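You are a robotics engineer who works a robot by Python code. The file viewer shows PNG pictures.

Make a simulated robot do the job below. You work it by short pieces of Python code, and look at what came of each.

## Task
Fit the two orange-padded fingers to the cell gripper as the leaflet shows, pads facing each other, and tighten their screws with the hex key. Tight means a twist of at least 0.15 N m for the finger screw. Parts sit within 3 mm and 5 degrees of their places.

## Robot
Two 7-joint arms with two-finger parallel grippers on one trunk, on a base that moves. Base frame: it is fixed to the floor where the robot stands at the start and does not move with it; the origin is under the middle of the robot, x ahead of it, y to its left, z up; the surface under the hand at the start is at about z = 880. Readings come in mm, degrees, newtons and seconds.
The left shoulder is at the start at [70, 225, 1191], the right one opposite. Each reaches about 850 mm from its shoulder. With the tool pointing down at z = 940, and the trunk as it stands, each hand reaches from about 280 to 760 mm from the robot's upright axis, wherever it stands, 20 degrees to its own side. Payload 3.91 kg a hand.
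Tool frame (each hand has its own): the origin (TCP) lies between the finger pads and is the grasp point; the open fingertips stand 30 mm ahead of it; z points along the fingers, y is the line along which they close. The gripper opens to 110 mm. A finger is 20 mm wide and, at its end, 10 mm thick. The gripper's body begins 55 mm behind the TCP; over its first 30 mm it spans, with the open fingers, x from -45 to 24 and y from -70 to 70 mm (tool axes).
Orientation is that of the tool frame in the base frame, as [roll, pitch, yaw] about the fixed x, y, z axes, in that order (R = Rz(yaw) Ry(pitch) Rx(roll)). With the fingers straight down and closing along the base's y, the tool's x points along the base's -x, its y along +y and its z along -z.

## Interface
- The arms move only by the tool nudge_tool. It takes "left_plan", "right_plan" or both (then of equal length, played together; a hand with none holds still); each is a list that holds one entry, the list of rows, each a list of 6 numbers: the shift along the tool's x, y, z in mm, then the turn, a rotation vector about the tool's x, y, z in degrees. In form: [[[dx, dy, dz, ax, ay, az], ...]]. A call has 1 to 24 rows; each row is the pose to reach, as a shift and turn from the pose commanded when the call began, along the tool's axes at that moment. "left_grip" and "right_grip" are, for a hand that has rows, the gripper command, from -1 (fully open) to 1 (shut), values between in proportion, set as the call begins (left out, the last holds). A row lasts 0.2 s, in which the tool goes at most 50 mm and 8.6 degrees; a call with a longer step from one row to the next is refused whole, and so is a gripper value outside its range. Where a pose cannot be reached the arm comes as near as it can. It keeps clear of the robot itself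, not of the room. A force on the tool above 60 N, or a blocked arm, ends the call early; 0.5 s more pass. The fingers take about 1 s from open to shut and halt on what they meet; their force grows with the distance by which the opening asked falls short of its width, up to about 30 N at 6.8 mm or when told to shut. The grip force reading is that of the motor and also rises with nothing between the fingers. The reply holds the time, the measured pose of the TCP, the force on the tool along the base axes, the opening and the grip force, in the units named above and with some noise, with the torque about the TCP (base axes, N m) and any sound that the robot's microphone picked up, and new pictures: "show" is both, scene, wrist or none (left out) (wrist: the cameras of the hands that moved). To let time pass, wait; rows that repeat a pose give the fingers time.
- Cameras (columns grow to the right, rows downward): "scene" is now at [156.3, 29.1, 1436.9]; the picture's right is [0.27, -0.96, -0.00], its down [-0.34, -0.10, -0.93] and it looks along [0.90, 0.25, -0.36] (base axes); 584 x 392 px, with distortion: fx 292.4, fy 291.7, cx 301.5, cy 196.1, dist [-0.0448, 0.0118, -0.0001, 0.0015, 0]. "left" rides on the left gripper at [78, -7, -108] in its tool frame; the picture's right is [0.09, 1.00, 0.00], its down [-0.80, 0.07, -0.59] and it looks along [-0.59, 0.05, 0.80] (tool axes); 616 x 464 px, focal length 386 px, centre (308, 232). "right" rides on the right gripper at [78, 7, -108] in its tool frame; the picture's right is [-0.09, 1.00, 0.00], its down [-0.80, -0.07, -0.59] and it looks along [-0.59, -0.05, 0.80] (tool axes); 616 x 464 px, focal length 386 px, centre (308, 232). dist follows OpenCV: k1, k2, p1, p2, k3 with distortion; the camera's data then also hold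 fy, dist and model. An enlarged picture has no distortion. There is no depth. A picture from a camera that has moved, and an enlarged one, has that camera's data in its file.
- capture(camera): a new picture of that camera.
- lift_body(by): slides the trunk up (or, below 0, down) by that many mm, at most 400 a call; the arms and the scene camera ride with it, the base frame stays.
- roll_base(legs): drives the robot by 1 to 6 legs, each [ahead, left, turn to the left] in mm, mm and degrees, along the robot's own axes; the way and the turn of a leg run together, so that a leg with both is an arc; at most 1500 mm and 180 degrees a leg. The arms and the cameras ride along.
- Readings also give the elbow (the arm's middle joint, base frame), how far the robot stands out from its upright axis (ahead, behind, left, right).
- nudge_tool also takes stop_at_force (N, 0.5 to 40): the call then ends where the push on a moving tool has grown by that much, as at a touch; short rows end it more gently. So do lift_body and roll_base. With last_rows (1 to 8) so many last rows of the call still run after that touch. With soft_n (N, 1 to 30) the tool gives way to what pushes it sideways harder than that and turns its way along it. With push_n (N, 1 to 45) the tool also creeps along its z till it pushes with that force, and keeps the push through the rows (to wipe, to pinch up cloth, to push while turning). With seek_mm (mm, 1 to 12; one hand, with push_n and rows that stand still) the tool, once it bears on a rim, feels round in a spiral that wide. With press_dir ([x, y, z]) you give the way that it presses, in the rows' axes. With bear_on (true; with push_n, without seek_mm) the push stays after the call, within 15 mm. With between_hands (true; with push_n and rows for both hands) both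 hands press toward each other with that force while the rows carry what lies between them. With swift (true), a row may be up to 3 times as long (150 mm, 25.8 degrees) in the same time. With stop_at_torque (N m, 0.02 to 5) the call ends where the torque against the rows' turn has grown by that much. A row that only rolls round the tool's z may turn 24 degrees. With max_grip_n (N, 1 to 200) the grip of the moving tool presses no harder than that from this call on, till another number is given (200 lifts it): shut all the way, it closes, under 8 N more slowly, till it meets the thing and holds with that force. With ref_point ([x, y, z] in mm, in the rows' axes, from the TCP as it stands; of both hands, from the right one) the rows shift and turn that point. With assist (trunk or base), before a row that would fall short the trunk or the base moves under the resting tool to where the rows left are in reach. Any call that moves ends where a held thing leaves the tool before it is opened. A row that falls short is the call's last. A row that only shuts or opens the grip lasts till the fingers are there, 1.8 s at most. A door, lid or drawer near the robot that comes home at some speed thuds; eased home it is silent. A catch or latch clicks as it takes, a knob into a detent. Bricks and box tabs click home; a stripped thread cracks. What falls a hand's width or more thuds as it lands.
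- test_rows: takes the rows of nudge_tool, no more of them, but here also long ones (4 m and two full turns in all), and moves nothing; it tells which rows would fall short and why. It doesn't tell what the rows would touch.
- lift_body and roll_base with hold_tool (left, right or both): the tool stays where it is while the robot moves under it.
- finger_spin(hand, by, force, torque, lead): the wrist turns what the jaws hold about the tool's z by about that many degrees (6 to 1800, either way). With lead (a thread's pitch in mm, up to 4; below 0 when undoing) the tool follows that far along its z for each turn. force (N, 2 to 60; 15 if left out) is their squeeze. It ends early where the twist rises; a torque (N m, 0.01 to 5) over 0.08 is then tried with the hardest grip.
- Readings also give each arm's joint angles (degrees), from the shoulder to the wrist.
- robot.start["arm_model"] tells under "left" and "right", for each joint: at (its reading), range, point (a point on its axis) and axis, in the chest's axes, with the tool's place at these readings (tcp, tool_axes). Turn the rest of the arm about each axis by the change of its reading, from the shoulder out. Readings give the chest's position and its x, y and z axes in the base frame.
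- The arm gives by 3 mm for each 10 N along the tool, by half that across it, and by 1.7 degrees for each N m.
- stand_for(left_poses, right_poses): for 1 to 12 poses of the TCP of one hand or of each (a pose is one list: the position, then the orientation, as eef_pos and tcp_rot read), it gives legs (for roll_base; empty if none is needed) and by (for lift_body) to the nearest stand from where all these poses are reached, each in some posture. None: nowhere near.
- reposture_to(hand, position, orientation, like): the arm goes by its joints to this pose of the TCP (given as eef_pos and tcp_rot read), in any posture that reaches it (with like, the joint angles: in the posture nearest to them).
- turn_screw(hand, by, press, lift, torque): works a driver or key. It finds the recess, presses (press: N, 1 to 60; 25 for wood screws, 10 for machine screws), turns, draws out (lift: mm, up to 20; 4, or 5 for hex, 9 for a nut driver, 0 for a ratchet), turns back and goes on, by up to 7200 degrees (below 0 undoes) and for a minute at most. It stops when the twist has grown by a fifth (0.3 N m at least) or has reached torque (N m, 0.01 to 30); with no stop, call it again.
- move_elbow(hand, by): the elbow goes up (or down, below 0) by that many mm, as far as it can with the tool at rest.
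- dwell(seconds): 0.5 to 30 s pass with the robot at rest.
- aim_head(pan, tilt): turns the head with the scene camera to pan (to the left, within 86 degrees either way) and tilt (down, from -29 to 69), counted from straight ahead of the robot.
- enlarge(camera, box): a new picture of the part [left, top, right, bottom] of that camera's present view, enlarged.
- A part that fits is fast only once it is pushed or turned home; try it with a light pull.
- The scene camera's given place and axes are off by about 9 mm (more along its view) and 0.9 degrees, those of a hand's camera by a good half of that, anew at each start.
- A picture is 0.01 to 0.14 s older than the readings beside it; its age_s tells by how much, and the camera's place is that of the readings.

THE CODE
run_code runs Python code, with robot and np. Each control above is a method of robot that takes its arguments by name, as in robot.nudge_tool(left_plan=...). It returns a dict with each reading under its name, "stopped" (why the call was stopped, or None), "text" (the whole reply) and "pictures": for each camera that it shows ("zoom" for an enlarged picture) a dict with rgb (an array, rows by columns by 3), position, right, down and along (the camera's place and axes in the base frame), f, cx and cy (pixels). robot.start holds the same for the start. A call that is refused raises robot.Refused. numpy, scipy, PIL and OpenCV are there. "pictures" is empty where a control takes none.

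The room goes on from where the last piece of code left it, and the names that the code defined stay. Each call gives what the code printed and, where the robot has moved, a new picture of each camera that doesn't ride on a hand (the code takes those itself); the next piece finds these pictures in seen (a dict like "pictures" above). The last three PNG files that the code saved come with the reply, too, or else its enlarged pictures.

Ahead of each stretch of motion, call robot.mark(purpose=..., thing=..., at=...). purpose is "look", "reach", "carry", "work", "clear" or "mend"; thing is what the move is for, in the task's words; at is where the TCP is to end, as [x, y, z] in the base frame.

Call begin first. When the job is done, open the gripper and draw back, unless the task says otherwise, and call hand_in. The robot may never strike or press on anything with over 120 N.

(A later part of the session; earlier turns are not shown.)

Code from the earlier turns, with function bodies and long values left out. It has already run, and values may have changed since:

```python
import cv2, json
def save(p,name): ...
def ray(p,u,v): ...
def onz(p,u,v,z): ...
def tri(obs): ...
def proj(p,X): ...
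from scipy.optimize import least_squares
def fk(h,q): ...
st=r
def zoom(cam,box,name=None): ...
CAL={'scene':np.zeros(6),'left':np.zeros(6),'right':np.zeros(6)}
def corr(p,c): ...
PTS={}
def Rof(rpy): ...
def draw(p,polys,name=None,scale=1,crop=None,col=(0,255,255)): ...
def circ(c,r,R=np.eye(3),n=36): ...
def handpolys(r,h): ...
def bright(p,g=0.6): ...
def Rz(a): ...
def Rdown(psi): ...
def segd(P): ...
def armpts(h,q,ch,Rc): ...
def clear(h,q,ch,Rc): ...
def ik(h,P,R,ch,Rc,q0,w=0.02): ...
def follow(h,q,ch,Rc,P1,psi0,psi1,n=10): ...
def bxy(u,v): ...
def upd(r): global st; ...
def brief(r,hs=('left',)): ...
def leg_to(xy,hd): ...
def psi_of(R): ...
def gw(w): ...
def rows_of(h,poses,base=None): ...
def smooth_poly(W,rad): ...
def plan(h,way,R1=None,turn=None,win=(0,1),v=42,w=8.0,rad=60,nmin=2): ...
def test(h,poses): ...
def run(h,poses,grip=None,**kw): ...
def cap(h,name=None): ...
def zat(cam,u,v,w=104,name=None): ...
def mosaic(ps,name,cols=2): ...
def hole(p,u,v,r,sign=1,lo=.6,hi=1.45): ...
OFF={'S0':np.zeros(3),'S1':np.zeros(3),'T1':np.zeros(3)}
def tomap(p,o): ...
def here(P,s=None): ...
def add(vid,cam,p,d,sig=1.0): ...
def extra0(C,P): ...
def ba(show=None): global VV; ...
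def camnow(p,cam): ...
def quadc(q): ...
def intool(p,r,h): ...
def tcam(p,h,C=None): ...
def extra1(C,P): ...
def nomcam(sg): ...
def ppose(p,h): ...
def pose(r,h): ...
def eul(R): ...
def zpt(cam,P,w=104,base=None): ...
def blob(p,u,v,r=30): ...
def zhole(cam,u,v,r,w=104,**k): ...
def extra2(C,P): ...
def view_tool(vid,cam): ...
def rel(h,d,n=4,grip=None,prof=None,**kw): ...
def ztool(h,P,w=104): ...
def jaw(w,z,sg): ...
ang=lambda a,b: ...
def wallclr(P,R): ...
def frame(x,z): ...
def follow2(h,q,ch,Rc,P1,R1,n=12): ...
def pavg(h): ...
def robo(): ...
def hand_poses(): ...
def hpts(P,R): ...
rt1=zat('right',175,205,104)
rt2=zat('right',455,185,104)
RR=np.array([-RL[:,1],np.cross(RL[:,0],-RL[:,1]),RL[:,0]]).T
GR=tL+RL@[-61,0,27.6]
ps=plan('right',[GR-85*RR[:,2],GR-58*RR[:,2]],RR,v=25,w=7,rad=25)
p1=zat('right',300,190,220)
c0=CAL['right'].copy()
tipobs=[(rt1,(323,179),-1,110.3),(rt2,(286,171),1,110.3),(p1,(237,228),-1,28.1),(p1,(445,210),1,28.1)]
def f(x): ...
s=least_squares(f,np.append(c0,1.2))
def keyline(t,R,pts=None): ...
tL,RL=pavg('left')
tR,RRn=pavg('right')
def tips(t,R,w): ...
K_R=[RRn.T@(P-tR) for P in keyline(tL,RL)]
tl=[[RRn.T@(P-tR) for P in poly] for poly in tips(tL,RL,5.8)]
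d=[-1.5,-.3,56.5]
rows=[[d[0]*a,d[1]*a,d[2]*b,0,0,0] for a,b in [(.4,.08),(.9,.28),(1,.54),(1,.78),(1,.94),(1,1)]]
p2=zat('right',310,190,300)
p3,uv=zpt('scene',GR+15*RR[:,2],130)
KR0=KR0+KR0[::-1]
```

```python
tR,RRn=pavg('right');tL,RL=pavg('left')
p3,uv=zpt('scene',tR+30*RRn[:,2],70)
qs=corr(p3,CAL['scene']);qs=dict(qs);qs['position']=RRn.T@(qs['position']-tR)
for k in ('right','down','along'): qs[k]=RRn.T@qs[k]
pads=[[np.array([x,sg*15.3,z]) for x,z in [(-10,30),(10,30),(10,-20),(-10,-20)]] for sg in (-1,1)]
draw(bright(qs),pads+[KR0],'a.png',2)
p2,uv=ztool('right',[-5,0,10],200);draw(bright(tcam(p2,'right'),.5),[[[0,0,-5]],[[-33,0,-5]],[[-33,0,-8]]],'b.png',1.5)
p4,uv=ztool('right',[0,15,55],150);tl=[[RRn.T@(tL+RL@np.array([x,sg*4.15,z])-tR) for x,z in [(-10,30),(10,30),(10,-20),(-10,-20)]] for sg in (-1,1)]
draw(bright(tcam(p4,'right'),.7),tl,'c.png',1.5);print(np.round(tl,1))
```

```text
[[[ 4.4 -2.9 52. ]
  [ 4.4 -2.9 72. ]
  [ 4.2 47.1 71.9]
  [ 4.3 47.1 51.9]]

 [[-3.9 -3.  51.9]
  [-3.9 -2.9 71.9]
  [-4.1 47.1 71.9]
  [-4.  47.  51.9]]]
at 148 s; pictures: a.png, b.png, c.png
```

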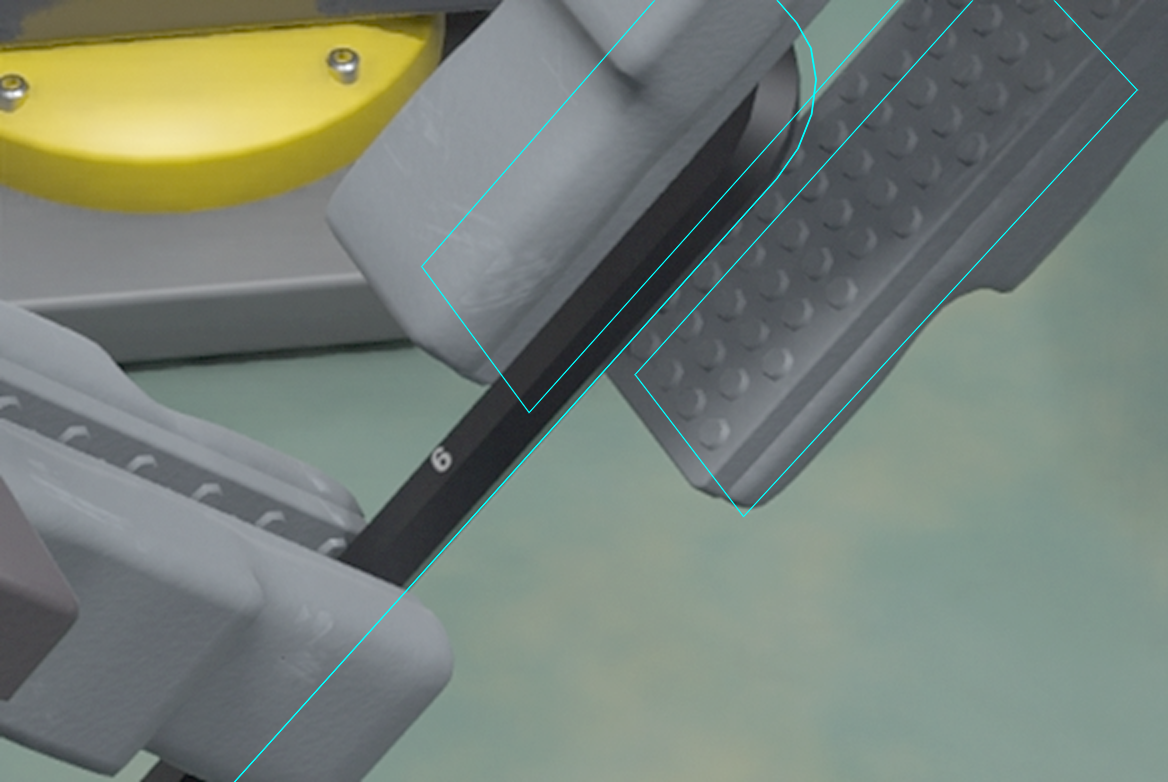

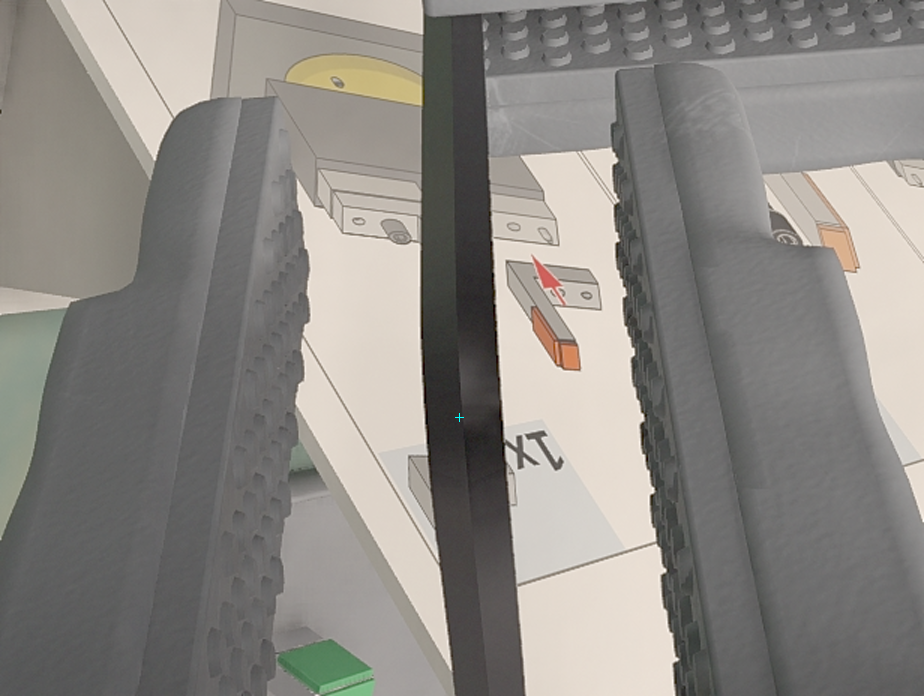

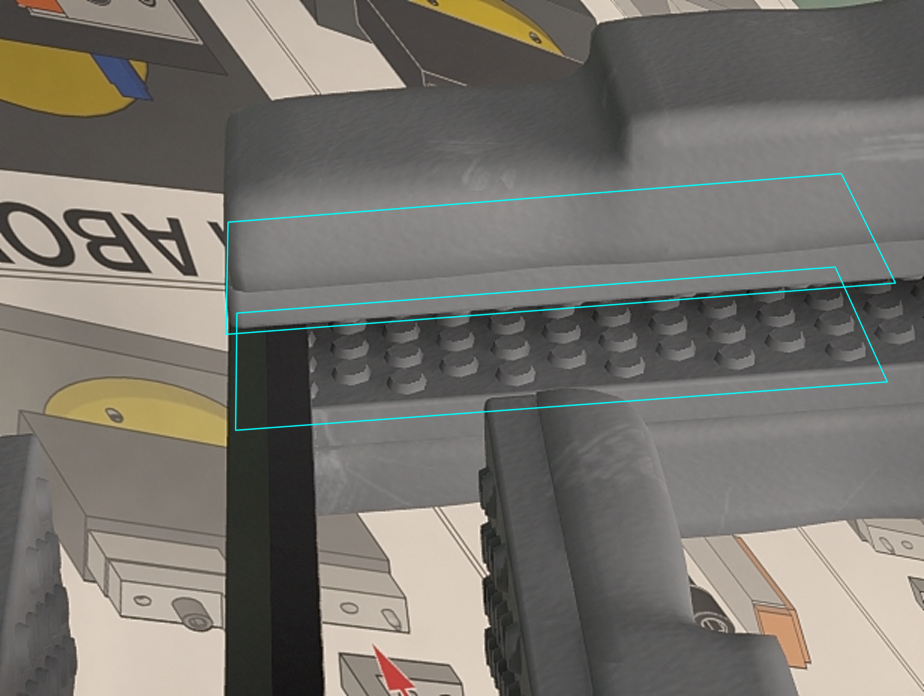

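```python
upd(robot.nudge_tool(right_plan=[[[1.0,0,0,0,0,0]]*6],right_grip=1,max_grip_n=200));brief(st,('left','right'))
assert 3.5<st['right_width']<7.5 and st['right_grasp_force']>25
tR,RRn=pavg('right');tL,RL=pavg('left');REL=(RL.T@(tR-tL),RL.T@RRn);print(REL)
HO_ref,uv=ztool('right',[0,15,55],150)
robot.mark(purpose='clear',thing='hex key',at=[float(x) for x in tL])
upd(robot.nudge_tool(left_plan=[[[0]*6]],left_grip=gw(24)));brief(st,('left','right'))
p2,uv=ztool('right',[0,0,70],104);p3,uv=zpt('scene',tR+40*RRn[:,2],120)
mosaic([draw(bright(tcam(p2,'right'),.6),[circ([0,0,87],3.46,n=6)]),bright(p3)],'a.png')
```

```text
t 149.9 stopped None base [223.4, 69.5, -5.3] chest z 1245.6
left [652.4, 45.1, 1153.1] [-179.8, 45.1, 109.8] F [1.0, -1.0, -0.9] M [-0.02, -0.02, 0.01] w 5.8 gf 30.1 
   q [-33.1 136.2  46.7 130.7 -20.7  11.9 119.6] elbow [466.2, 470.3, 1426.8] leaflet clr 118
right [673.6, -12.9, 1176.5] [135.0, -0.1, -160.1] F [-0.5, 0.3, 0.7] M [0.02, 0.0, 0.01] w 5.8 gf 30.0 
   q [ 119.8   40.9 -107.    98.   -51.4   57.4  145.2] elbow [462.4, -362.5, 1358.9] leaflet clr 130
  > left_mean force: [0.35, -0.03, -0.34]
  > right_mean force: [-0.06, 0.22, -0.08]
  > right joints allow a turn about the tool's z of: [40.0, -350.0]
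(array([-6.08560390e+01,  5.39261592e-02,  2.70442140e+01]), array([[-2.30700252e-03, -8.13415878e-04,  9.99997008e-01],
       [-9.99989992e-01, -3.83131567e-03, -2.31010279e-03],
       [ 3.83318328e-03, -9.99992330e-01, -8.04568883e-04]]))
t 151.5 stopped None base [223.4, 69.5, -5.3] chest z 1245.6
left [651.7, 45.6, 1152.9] [-179.7, 45.1, 109.8] F [-0.7, 0.2, 0.3] M [0.02, 0.03, -0.03] w 23.5 gf 0.0 
   q [-33.1 136.   46.5 130.8 -20.7  11.9 119.5] elbow [460.7, 473.0, 1427.1] leaflet clr 118
right [673.1, -13.0, 1176.8] [135.1, -0.1, -160.2] F [-0.2, 0.6, 0.5] M [-0.04, -0.01, -0.02] w 5.8 gf 29.8 
   q [ 119.9   40.9 -107.    98.1  -51.5   57.3  145.2] elbow [462.4, -362.5, 1358.9] leaflet clr 131
  > left_mean force: [0.33, 0.0, -0.19]
  > right_mean force: [-0.09, 0.0, 0.16]
  > left joints allow a turn about the tool's z of: [290.0, -60.0]
at 152 s; pictures: scene, a.png
```

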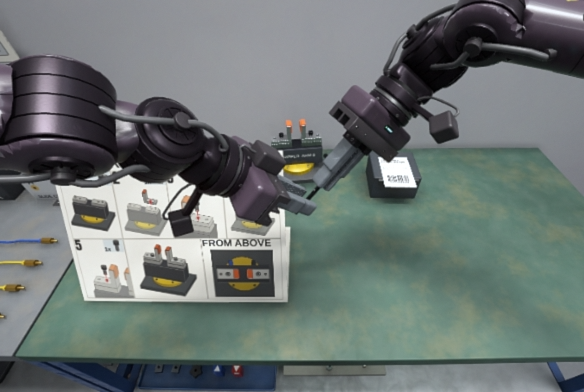

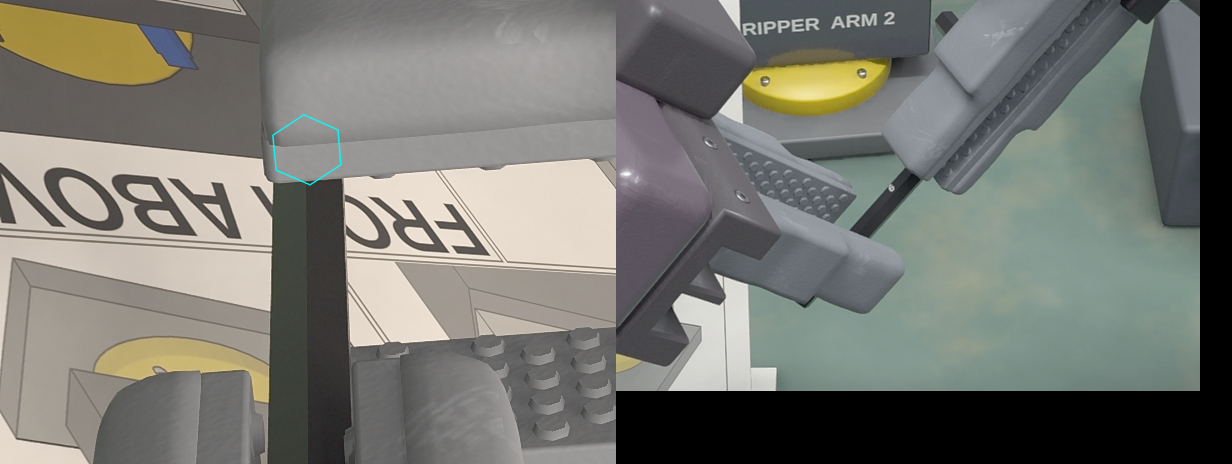

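```python
robot.mark(purpose='carry',thing='hex key',at=[1035,-22,1099])
t,R=pavg('right')
ps=plan('right',[t+R@[0,-22,-50],[810,-95,1200]],Rdown(230),turn=30,win=(.3,1),rad=30,v=30,w=7.5);r=test('right',ps);print(len(ps),r['text'])
def hptsR(P,R): return [P+R@np.array(c) for c in [(-45,60,-70),(-45,-60,-70),(24,60,-70),(24,-60,-70),(105,0,-120),(0,0,30),(0,0,87)]]
cl=[round(min(segd(p) for p in hptsR(*pp))) for pp in ps];print(cl)
print([(RL.T@(P+Rr@[0,0,87]-tL)).round().tolist() for P,Rr in ps])
assert min(cl)>40 and 'every row' in r['text']
run('right',ps)
if not st['stopped']:
    upd(robot.lift_body(by=160,hold_tool='right'));brief(st,('left','right'))
if not st['stopped']:
    upd(robot.roll_base(legs=[leg_to(bxy(218,70),60)],hold_tool='right'));brief(st,('left','right'))
    upd(robot.aim_head(pan=-70,tilt=42))
cur='K';OFF[cur]=np.zeros(3)
R4=cap('right','a.png')
```

```text
11 every row is in reach
[96, 100, 100, 98, 97, 101, 109, 121, 136, 149, 146]
[[16.0, -1.0, 31.0], [-5.0, -0.0, 41.0], [-25.0, 8.0, 54.0], [-35.0, 18.0, 69.0], [-43.0, 31.0, 84.0], [-53.0, 44.0, 99.0], [-63.0, 58.0, 114.0], [-74.0, 71.0, 128.0], [-86.0, 85.0, 143.0], [-97.0, 97.0, 154.0], [-102.0, 102.0, 159.0]]
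t 154.7 stopped None base [223.4, 69.5, -5.3] chest z 1244.4
right [809.7, -93.7, 1197.7] [-180.0, -0.1, -129.9] F [0.5, 0.3, -0.7] M [0.01, -0.01, 0.01] w 5.8 gf 29.5 
   q [ 135.1   -2.1 -145.8   58.9  -68.3   66.    85. ] elbow [494.0, -159.2, 1445.7] leaflet clr 160
  > right joints allow a turn about the tool's z of: [100.0, -260.0]
   err [-0.8  1.4 -1.3] [-0.03 -0.05 -0.02]
t 157.7 stopped None base [223.4, 69.5, -5.3] chest z 1403.9
left [651.0, 47.9, 1312.7] [-179.6, 45.2, 109.8] F [-0.1, 0.5, 0.7] M [0.03, 0.02, -0.03] w 23.5 gf 0.0 
   q [-32.8 135.8  46.5 131.1 -20.8  11.9 119.5] elbow [461.7, 473.7, 1587.3] leaflet clr 213
right [810.6, -93.5, 1197.9] [-180.0, -0.1, -129.9] F [-0.3, 0.7, -0.1] M [-0.02, -0.02, 0.01] w 5.8 gf 29.8 
   q [ 119.9    7.1 -136.6   69.7  -59.2   41.7   96.4] elbow [531.2, -207.1, 1540.1] leaflet clr 159
t 163.0 stopped None base [218.6, 60.6, 27.6] chest z 1405.8
left [594.5, 270.8, 1312.4] [-179.7, 45.2, 142.4] F [-0.1, 0.3, -0.5] M [-0.02, -0.01, 0.02] w 23.5 gf 0.1 
   q [-33.1 135.9  46.5 130.8 -20.7  11.9 119.4] elbow [209.2, 529.5, 1585.9] leaflet clr 267
right [811.6, -94.0, 1198.5] [179.9, -0.2, -130.1] F [0.2, 0.6, -0.4] M [0.0, 0.01, -0.03] w 5.8 gf 30.2 
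   q [ 142.1   61.6 -147.8  100.2  -76.8   20.2   96.5] elbow [599.2, -289.9, 1514.3] leaflet clr 162
  > cut short: leg 1
at 165 s; pictures: scene, a.png
```

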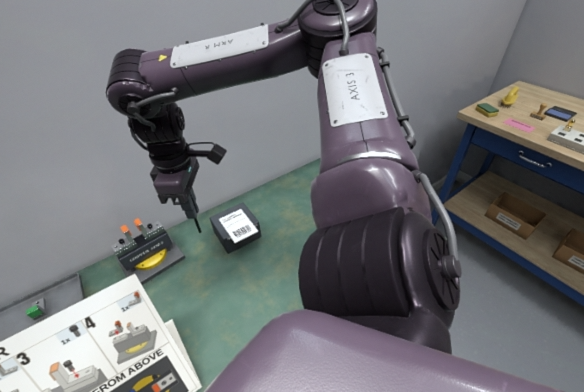

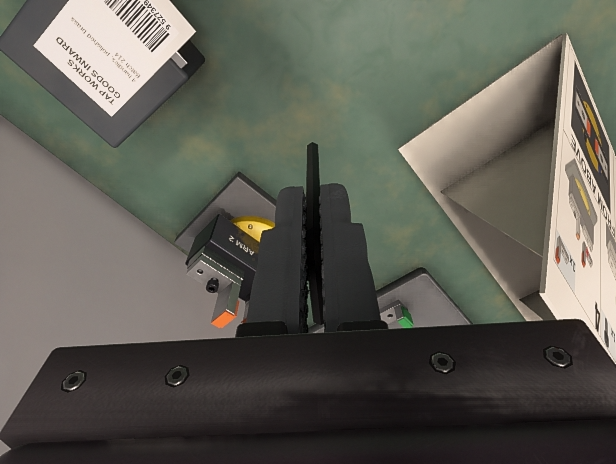

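```python
qr=np.array(st['right_joint angles']);ch=np.array(st['chest position'])
for P in ([985,-45,1155],[1000,-40,1150]):
    q,e=follow('right',qr,ch,Rz(27.6),P,230,230);print(P,q.round(),round(e,1),test('right',plan('right',[P],Rdown(230)))['text'])
    for hd in (35,42,48,52,56,60):
        q,e=ik('right',np.array(P),Rdown(230),ch,Rz(hd),q);s_=''
        for n in ('hR','hL'):
            q2,e2=follow('right',q,ch,Rz(hd),PTS[n]+[0,0,115],230,230);s_+=' | %s %s %.1f'%(n,q2.round(),e2)
        print('  ',hd,q.round(),round(e,1),s_)
```

```text
[985, -45, 1155] [ 101.   25. -147.   30.  -69.   50.   77.] 0.0 every row is in reach
   35 [ 110.   42. -144.   46.  -70.   38.   79.] 0.0  | hR [  88.   29. -147.   15.  -61.   53.   79.] 14.4 | hL [  89.   22. -147.   16.  -59.   52.   87.] 22.1
   42 [ 117.   55. -146.   54.  -72.   32.   78.] 0.0  | hR [  88.   37. -147.   15.  -64.   54.   74.] 2.8 | hL [  89.   30. -147.   16.  -62.   53.   83.] 8.7
   48 [ 125.   67. -147.   57.  -77.   24.   74.] 0.0  | hR [  97.   51. -147.   30.  -63.   45.   77.] 0.0 | hL [  92.   40. -147.   23.  -63.   50.   82.] 0.0
   52 [ 131.   75. -147.   57.  -81.   17.   71.] 0.0  | hR [ 101.   59. -147.   35.  -64.   41.   75.] 0.0 | hL [  98.   49. -146.   32.  -63.   44.   83.] 0.0
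   56 [ 135.   80. -147.   54.  -84.   13.   66.] 11.1  | hR [ 105.   66. -147.   37.  -66.   37.   72.] 0.0 | hL [ 101.   57. -144.   36.  -65.   39.   81.] 0.0
   60 [ 131.   81. -147.   45.  -84.   16.   61.] 29.7  | hR [ 109.   73. -147.   38.  -69.   33.   69.] 0.0 | hL [ 105.   65. -144.   39.  -67.   35.   78.] 0.0
[1000, -40, 1150] [  96.   21. -147.   20.  -70.   53.   73.] 7.3 right hand would fall short: row 7 (row 7: joint 3 at its end (1 is at the shoulder); short by 13.0 mm and 0.0 degrees; another posture of the arm reaches the last pose; with assist the robot looks for a place from which the rows are in reach)
   35 [ 102.   36. -141.   32.  -73.   42.   72.] 0.0  | hR [  88.   29. -147.   15.  -61.   53.   79.] 14.4 | hL [  89.   22. -147.   16.  -59.   52.   87.] 22.1
   42 [ 110.   52. -140.   44.  -74.   33.   73.] 0.0  | hR [  88.   37. -147.   15.  -64.   54.   74.] 2.8 | hL [  89.   30. -147.   16.  -62.   53.   83.] 8.7
   48 [ 117.   63. -142.   49.  -77.   26.   72.] 0.0  | hR [  96.   51. -145.   29.  -64.   45.   75.] 0.0 | hL [  92.   40. -147.   23.  -63.   50.   82.] 0.0
   52 [ 123.   71. -143.   51.  -79.   21.   69.] 0.0  | hR [ 100.   59. -144.   33.  -66.   40.   73.] 0.0 | hL [  96.   49. -143.   30.  -65.   43.   80.] 0.0
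   56 [ 130.   79. -144.   51.  -83.   14.   66.] 0.0  | hR [ 104.   66. -144.   36.  -67.   36.   71.] 0.0 | hL [ 100.   57. -142.   35.  -67.   38.   79.] 0.0
   60 [ 132.   81. -147.   45.  -84.   15.   61.] 14.1  | hR [ 109.   73. -147.   38.  -69.   33.   69.] 0.0 | hL [ 105.   65. -144.   39.  -67.   35.   78.] 0.0
at 165 s; pictures: scene
```

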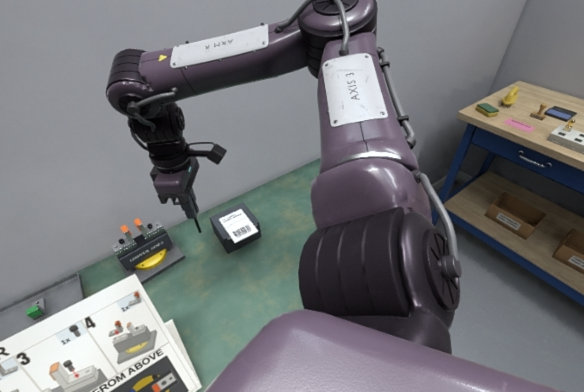

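```python
zR4,uv=zpt('right',PTS['hR']+[0,0,15],104,R4)
ps=plan('right',[[978,-42,1150]],Rdown(230),v=40);print(test('right',ps)['text']);run('right',ps)
upd(robot.roll_base(legs=[leg_to(bxy(218,78),52)],hold_tool='right'));brief(st,('right',))
cur='K2';OFF[cur]=np.zeros(3)
R5=cap('right');p1,uv=zpt('right',PTS['hR']+[0,0,15],104);p2,uv=zpt('right',PTS['hL']+[0,0,15],104);p3,uv=ztool('right',[0,0,70],104)
mosaic([R5,bright(p1,.7),bright(p2,.7),draw(bright(tcam(p3,'right'),.6),[circ([0,0,87],3.46,n=6)])],'a.png')
```

```text
every row is in reach
t 167.3 stopped None base [218.6, 60.7, 27.6] chest z 1406.3
right [978.0, -40.0, 1150.5] [179.9, 0.0, -130.2] F [-0.9, 0.7, -0.4] M [-0.01, -0.02, 0.01] w 5.8 gf 30.6 
   q [ 103.7   29.  -139.8   37.2  -71.2   41.1   77.3] elbow [680.1, -104.6, 1455.3] leaflet clr 219
  > right joints allow a turn about the tool's z of: [110.0, -250.0]
   err [-0.2  2.2  1.4] [ 0.1  -0.1  -0.09]
t 171.9 stopped None base [222.4, 56.7, 51.6] chest z 1405.7
right [976.2, -38.8, 1148.3] [180.0, -0.3, -129.8] F [0.5, 0.2, 0.4] M [0.0, -0.04, -0.03] w 5.8 gf 30.1 
   q [ 131.5   78.8 -141.5   62.6  -84.2   11.3   72.6] elbow [713.4, -157.2, 1440.8] leaflet clr 219
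at 172 s; pictures: scene, a.png
```

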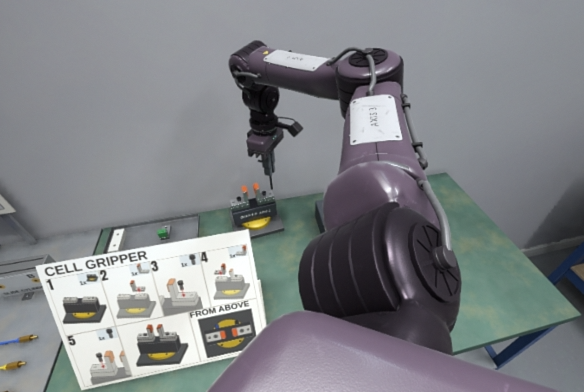

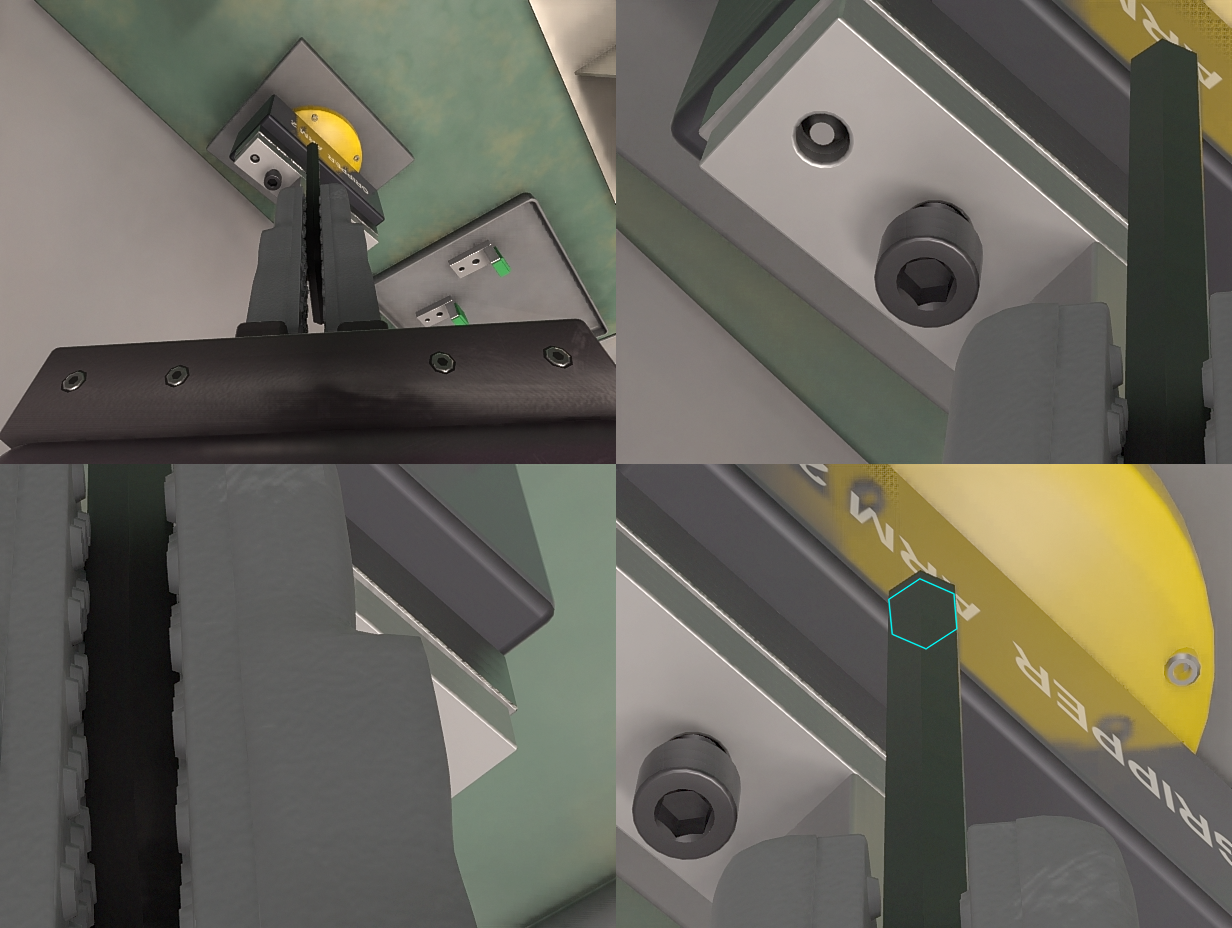

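```python
t,R=pavg('right');q=tcam(p1,'right')
Pp=onz(q,206,133,t[2]-993.4);Hh=onz(q,309,286,t[2]-1006.8);print(Pp,Hh,t+R@Pp,t+R@Hh,np.linalg.norm((Pp-Hh)[:2]))
def rect(q,C,Rm=np.eye(3),half=8,res=.04):
    g=np.arange(-half,half,res);Y,X=np.meshgrid(g,-g)   # up = +x, right = +y (tool)
    P=np.array(C)+X[...,None]*Rm[:,0]+Y[...,None]*Rm[:,1];d=P-q['position']
    u=q['cx']+q['f']*(d@q['right'])/(d@q['along']);v=q['cy']+q['f']*(d@q['down'])/(d@q['along'])
    return cv2.remap(q['rgb'],u.astype(np.float32),v.astype(np.float32),cv2.INTER_CUBIC)
def hexon(im,a,r=3.6,res=.04):
    im=im.copy();c=im.shape[0]/2
    for k in range(6):
        th=np.radians(a+60*k);cv2.line(im,(int(c+4.3/res*np.sin(th)),int(c-4.3/res*np.cos(th))),(int(c+5.5/res*np.sin(th)),int(c-5.5/res*np.cos(th))),(0,255,255),1,cv2.LINE_AA)
    cv2.circle(im,(int(c),int(c)),int(6.5/res),(0,255,255),1,cv2.LINE_AA);return im
im=rect(bright(q,.5),Hh);mosaic([im,hexon(im,30)],'a.png')
```

```text
[-33.65727566 -45.72927115 155.90233471] [-49.25189431 -33.82852736 142.50233471] [1032.86862104  -42.50834565  993.24397533] [1033.77301307  -22.85412119 1006.55837994] 19.616825276926264
at 172 s; pictures: a.png
```

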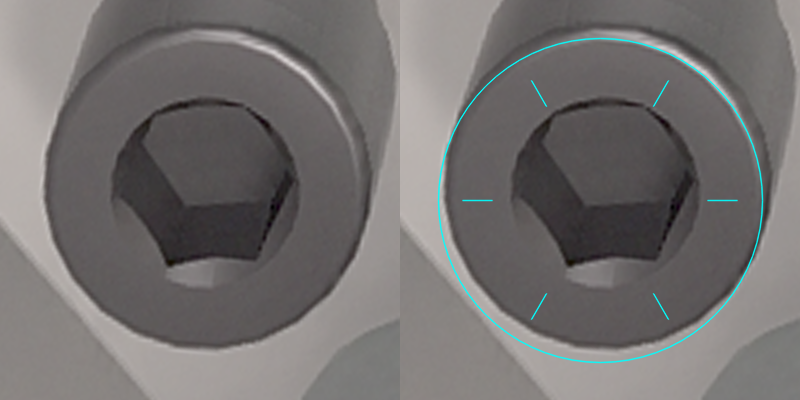

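```python
KT=np.array([.5,0,88.]);Hw=t+R@(Hh+[.28,.2,0]);ps0=psi_of(R)%360+33.6;R1=Rdown(ps0);tgt=Hw+[0,0,5]-R1@KT
robot.mark(purpose='carry',thing='hex key',at=[float(x) for x in tgt])
ps=plan('right',[tgt+[-3,-3,30],tgt],R1,turn=33.6,win=(0,.8),v=18,rad=22);print(len(ps),test('right',ps)['text'])
run('right',ps)
def looktip(name='a.png',zt=93):
    t,R=pavg('right');p,uv=ztool('right',[0,0,zt],103);s,uv=zpt('scene',t+R@[0,0,zt]+[0,3,-5],50)
    if name: mosaic([bright(p,.6),bright(s,.7)],name)
    return p,s
p1,p3=looktip()
```

```text
7 every row is in reach
t 174.5 stopped None base [222.5, 56.7, 51.6] chest z 1405.8
right [1035.0, -21.2, 1100.9] [-179.9, -0.2, -96.3] F [0.0, -0.1, 0.3] M [-0.02, -0.01, -0.01] w 5.8 gf 30.0 
   q [ 101.    61.4 -135.1   35.5  -72.    31.2   35.2] elbow [740.8, -65.2, 1422.5] leaflet clr 266
  > right joints allow a turn about the tool's z of: [150.0, -210.0]
   err [-0.1  0.5  2. ] [-0.15 -0.16 -0.09]
at 175 s; pictures: scene, a.png
```

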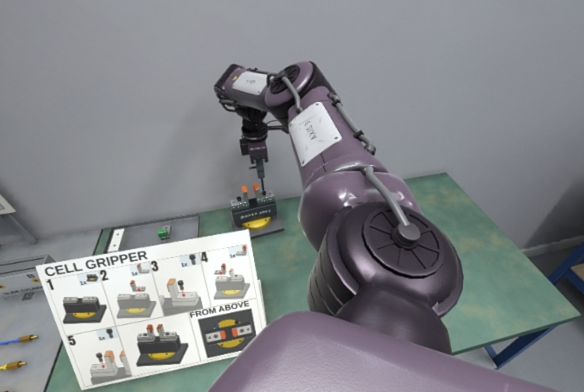

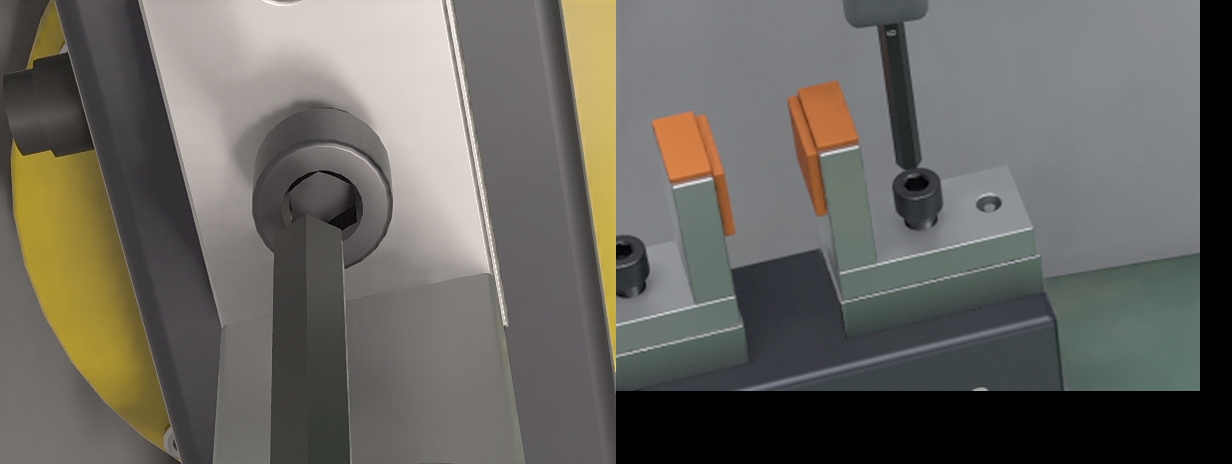

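```python
def scene_tool(s,h='right'):
    t,R=pavg(h);q=dict(corr(s,CAL['scene']));q['position']=R.T@(q['position']-t)
    for k in ('right','down','along'): q[k]=R.T@q[k]
    return q
def head_tool(p,s,uvh,uvs_tip,uvs_head):
    q=scene_tool(s);e=np.array(uvs_tip)-proj(q,KT);q['cx']=q['cx']+e[0];q['cy']=q['cy']+e[1]
    X,res=tri([(tcam(p,'right'),*uvh),(q,*uvs_head)]);return X,res,q
X,res,qs=head_tool(p1,p3,(322,208),(292.5,163),(300.5,183));print(X,res,X-KT)
a=draw(bright(qs,.6),[circ(KT,3.46,n=6),circ(X,6.5),circ([0,0,35],3.46,n=6)],None,4,(220,0,380,240))
b=draw(bright(tcam(p1,'right'),.6),[circ(KT,3.46,n=6),circ(X,6.5),circ(X+[0,0,.5],3.55,n=6)],None,3,(220,90,420,330))
mosaic([a,b],'a.png')
```

```text
[ 1.80021684  1.50088833 94.12079936] [0.05, 0.05] [1.30021684 1.50088833 6.12079936]
at 175 s; pictures: a.png
```

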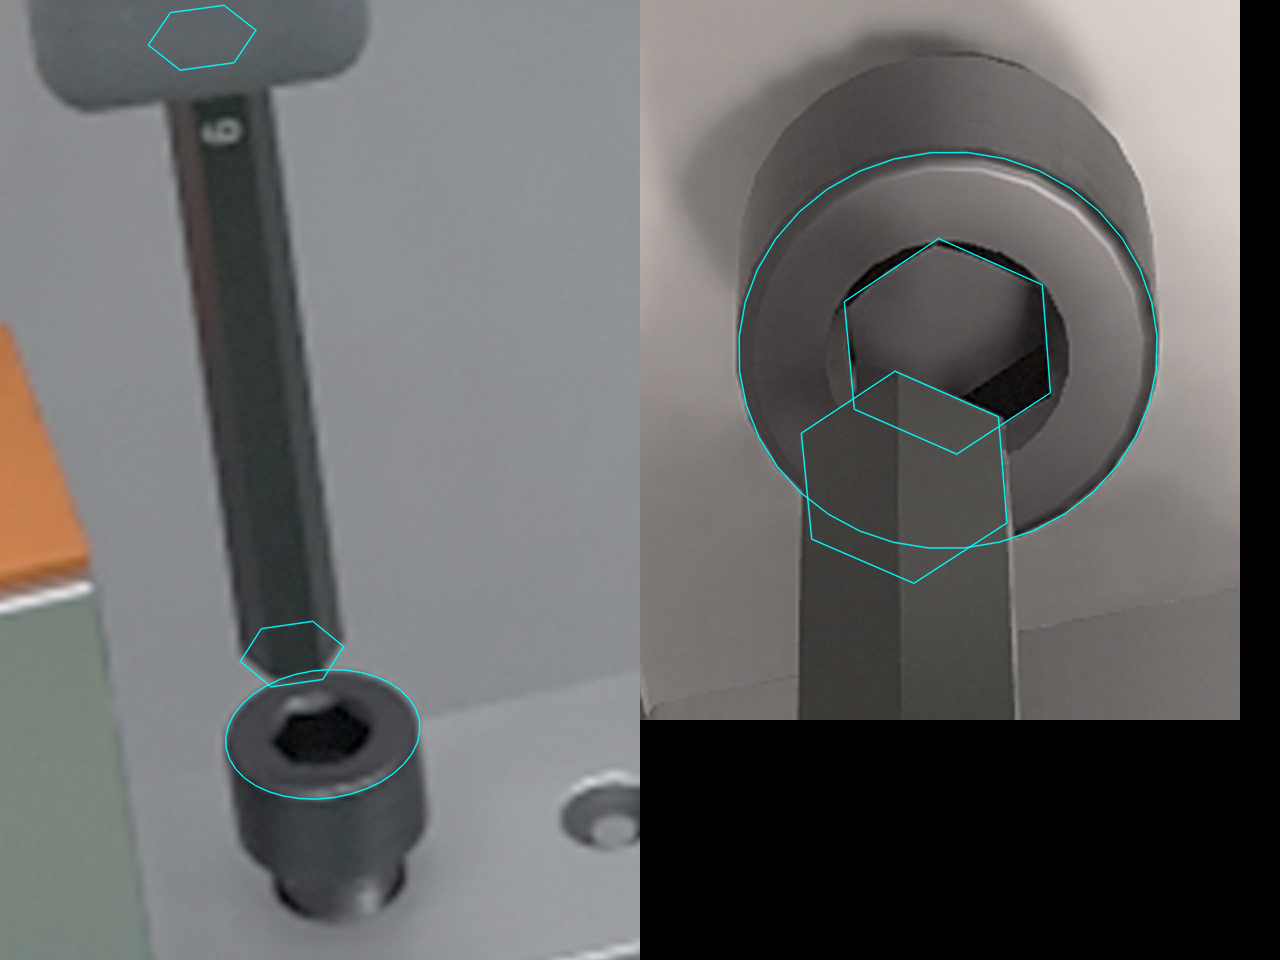

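```python
robot.mark(purpose='work',thing='first finger screw',at=[1034,-23,1087])
z0=pavg('right')[0][2]
rows=[[1.3,1.45,z_,0,0,0] for z_ in (1.5,3.5,5.5,7,8.5,10,11,12,13)]
upd(robot.nudge_tool(right_plan=[rows],stop_at_force=5));brief(st,('right',));print(z0-pavg('right')[0][2])
p1,p3=looktip(zt=84)
```

```text
t 176.5 stopped stopped in row 7 (right hand): the force on the tool changed by as much as was asked; the commanded pose now lies on the row's line, as far along as the tool got base [222.5, 56.8, 51.6] chest z 1405.7
right [1034.0, -22.3, 1094.0] [-180.0, -0.2, -96.3] F [-0.3, 1.3, -0.4] M [0.12, 0.0, 0.02] w 5.8 gf 30.0 
   q [ 100.1   62.  -134.3   36.1  -71.1   30.8   35.6] elbow [739.3, -66.7, 1420.5] leaflet clr 266
  > right joints allow a turn about the tool's z of: [150.0, -210.0]
  > stopped in row 7 (right hand): the force on the tool changed by as much as was asked; the commanded pose now lies on the row's line, as far along as the tool got
6.9351249564570026
at 176 s; pictures: scene, a.png
```

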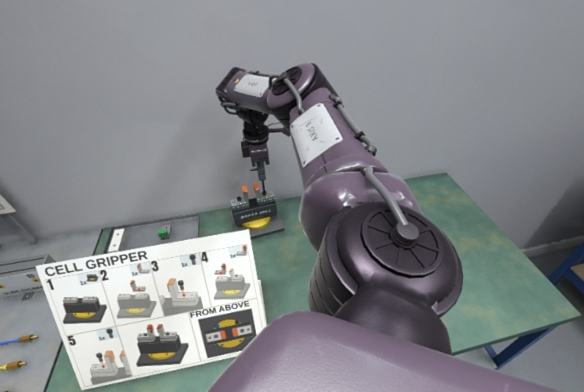

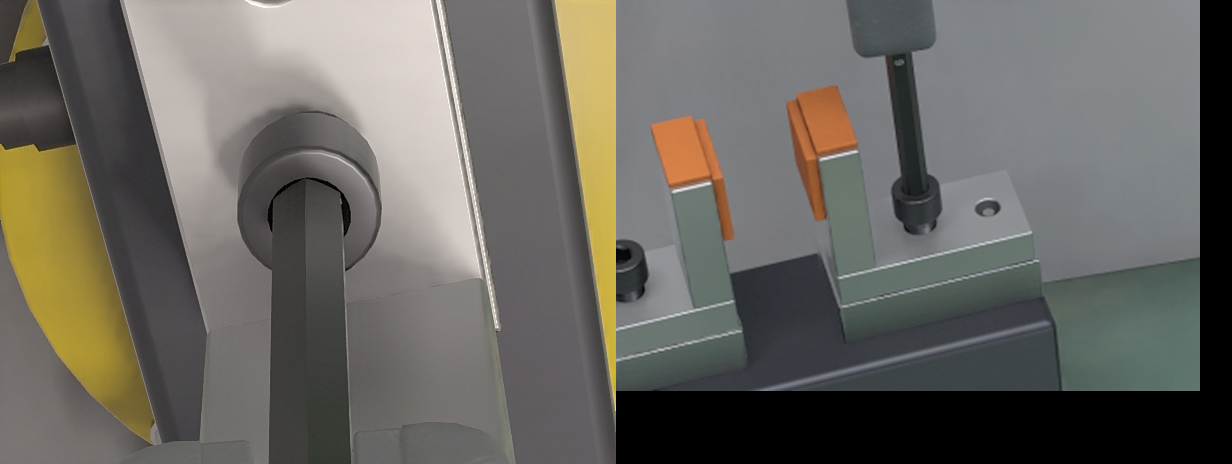

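```python
rows=[[-.5,0,z_,0,0,0] for z_ in (1,2,3,4,4.5,4.5)]
upd(robot.nudge_tool(right_plan=[rows],stop_at_force=9));brief(st,('right',));print(z0-pavg('right')[0][2])
p1,p3=looktip(zt=84)
```

```text
t 177.9 stopped None base [222.5, 56.8, 51.6] chest z 1405.7
right [1032.5, -23.2, 1088.8] [-179.9, 0.0, -96.4] F [1.1, 0.8, 0.9] M [0.12, -0.1, -0.03] w 5.8 gf 29.9 
   q [  97.9   62.4 -130.1   35.2  -72.1   28.7   34.2] elbow [739.5, -71.8, 1414.4] leaflet clr 266
  > right joints allow a turn about the tool's z of: [160.0, -210.0]
11.250601195301897
at 178 s; pictures: scene, a.png
```

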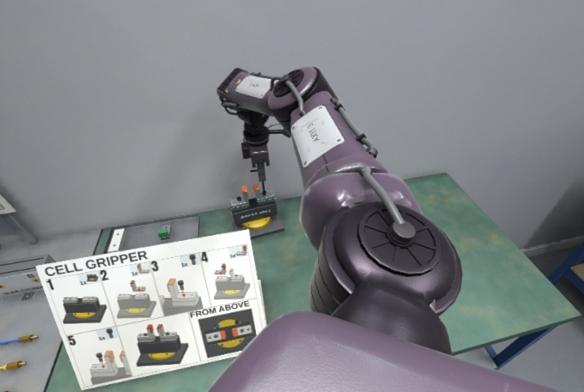

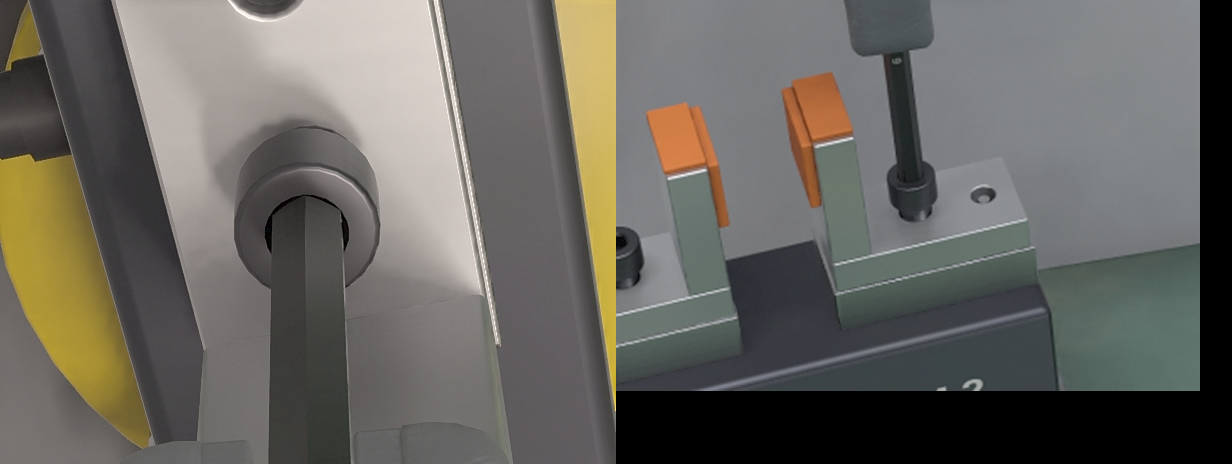

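```python
def lat(h='right'):
    t,R=pavg(h);M=R.T@np.array(st[h+'_moment']);return np.array([M[1],-M[0],0])/.086,M[2],(R.T@np.array(st[h+'_force']))[2]
print(lat())
e=lat()[0]*.35
def turn_rows(angs,e=np.zeros(3),dz=0):
    return [[float(x) for x in (e*min(1,abs(a)/8)+KT-Rz(a)@KT)[:2]]+[dz*a/angs[-1],0,0,float(a)] for a in angs]
try:
    upd(robot.nudge_tool(right_plan=[turn_rows([8,26,48,70,92,110,120],e)],push_n=6,stop_at_torque=.25))
except robot.Refused as ex:
    print('refused',ex)
    upd(robot.nudge_tool(right_plan=[[[e[0],e[1],0,0,0,a] for a in [8,26,48,70,92,110,120]]],push_n=6,stop_at_torque=.25))
brief(st,('right',));print(lat())
p1,p3=looktip(zt=84)
```

```text
(array([-1.51501617, -1.00117306,  0.        ]), np.float64(0.030179321093730185), np.float64(-0.8973357544177585))
t 179.8 stopped None base [222.5, 56.8, 51.6] chest z 1404.6
right [1033.1, -23.6, 1088.3] [179.8, -0.1, 143.6] F [0.0, 1.1, 5.9] M [0.08, 0.03, -0.01] w 5.8 gf 29.7 
   q [ 82.8  52.2 -98.7   5.3 -83.9  14.2 132.3] elbow [744.3, -13.2, 1377.0] leaflet clr 236
  > right joints allow a turn about the tool's z of: [40.0, -330.0]
(array([0.83273183, 0.54135179, 0.        ]), np.float64(0.010189011114780482), np.float64(-5.896338517173734))
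at 180 s; pictures: scene, a.png
```

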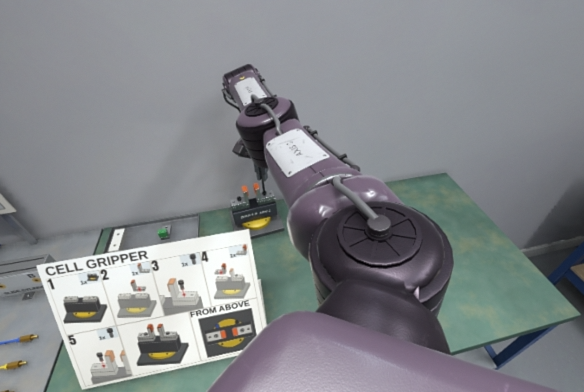

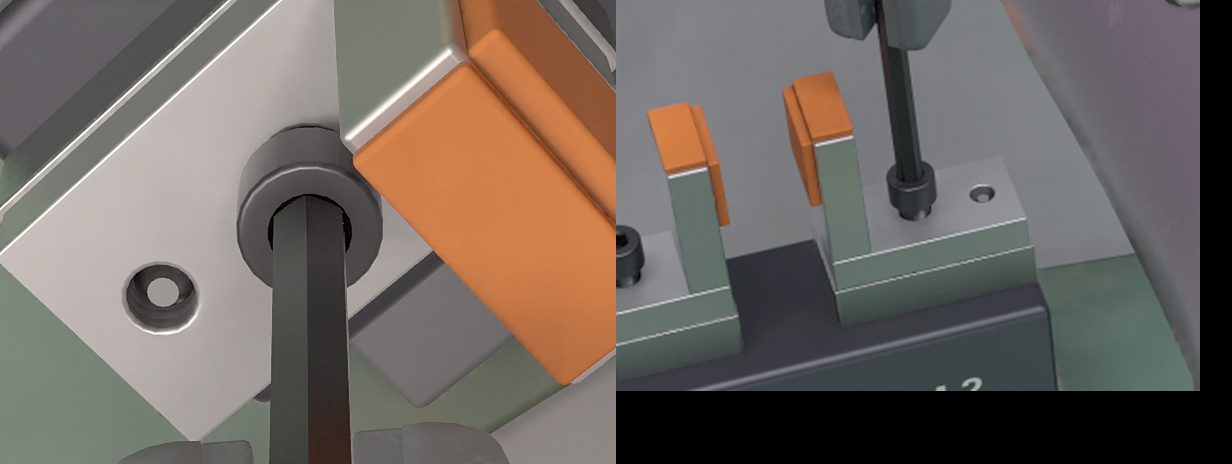

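```python
def back_rows(total,lift=10,e=np.zeros(3)):
    rows=[[e[0]*.6,e[1]*.6,-lift*.45,0,0,0],[e[0],e[1],-lift,0,0,0]]
    n=int(np.ceil((total-20)/22))+2;w=np.array([.45]+[1]*(n-2)+[.5]);A=-total*np.cumsum(w)/w.sum()
    return rows+[[float(x) for x in (e+KT-Rz(a)@KT)[:2]]+[-lift,0,0,float(a)] for a in A]
upd(robot.nudge_tool(right_plan=[back_rows(122.5,10,lat()[0]*.3)]));brief(st,('right',))
p1,p3=looktip(None,zt=91)
def showtip(p1,p3,X,name='a.png'):
    b=draw(bright(tcam(p1,'right'),.6),[circ(KT,3.46,n=6),circ(X,6.5),circ(X+[0,0,.5],3.55,n=6)],None,3,(208,100,408,340))
    a=draw(bright(p3,.6),[],None,4,(220,80,380,260));mosaic([a,b],name)
showtip(p1,p3,KT+[0,0,2.6])
```

```text
t 182.1 stopped None base [222.5, 56.7, 51.6] chest z 1407.2
right [1034.0, -22.8, 1097.5] [179.8, -0.1, -93.8] F [-0.1, -0.9, -0.7] M [0.0, 0.01, 0.03] w 5.8 gf 29.6 
   q [  99.1   61.5 -132.8   34.7  -72.3   30.6   32.1] elbow [744.3, -64.4, 1417.8] leaflet clr 266
  > right joints allow a turn about the tool's z of: [150.0, -210.0]
at 182 s; pictures: scene, a.png
```

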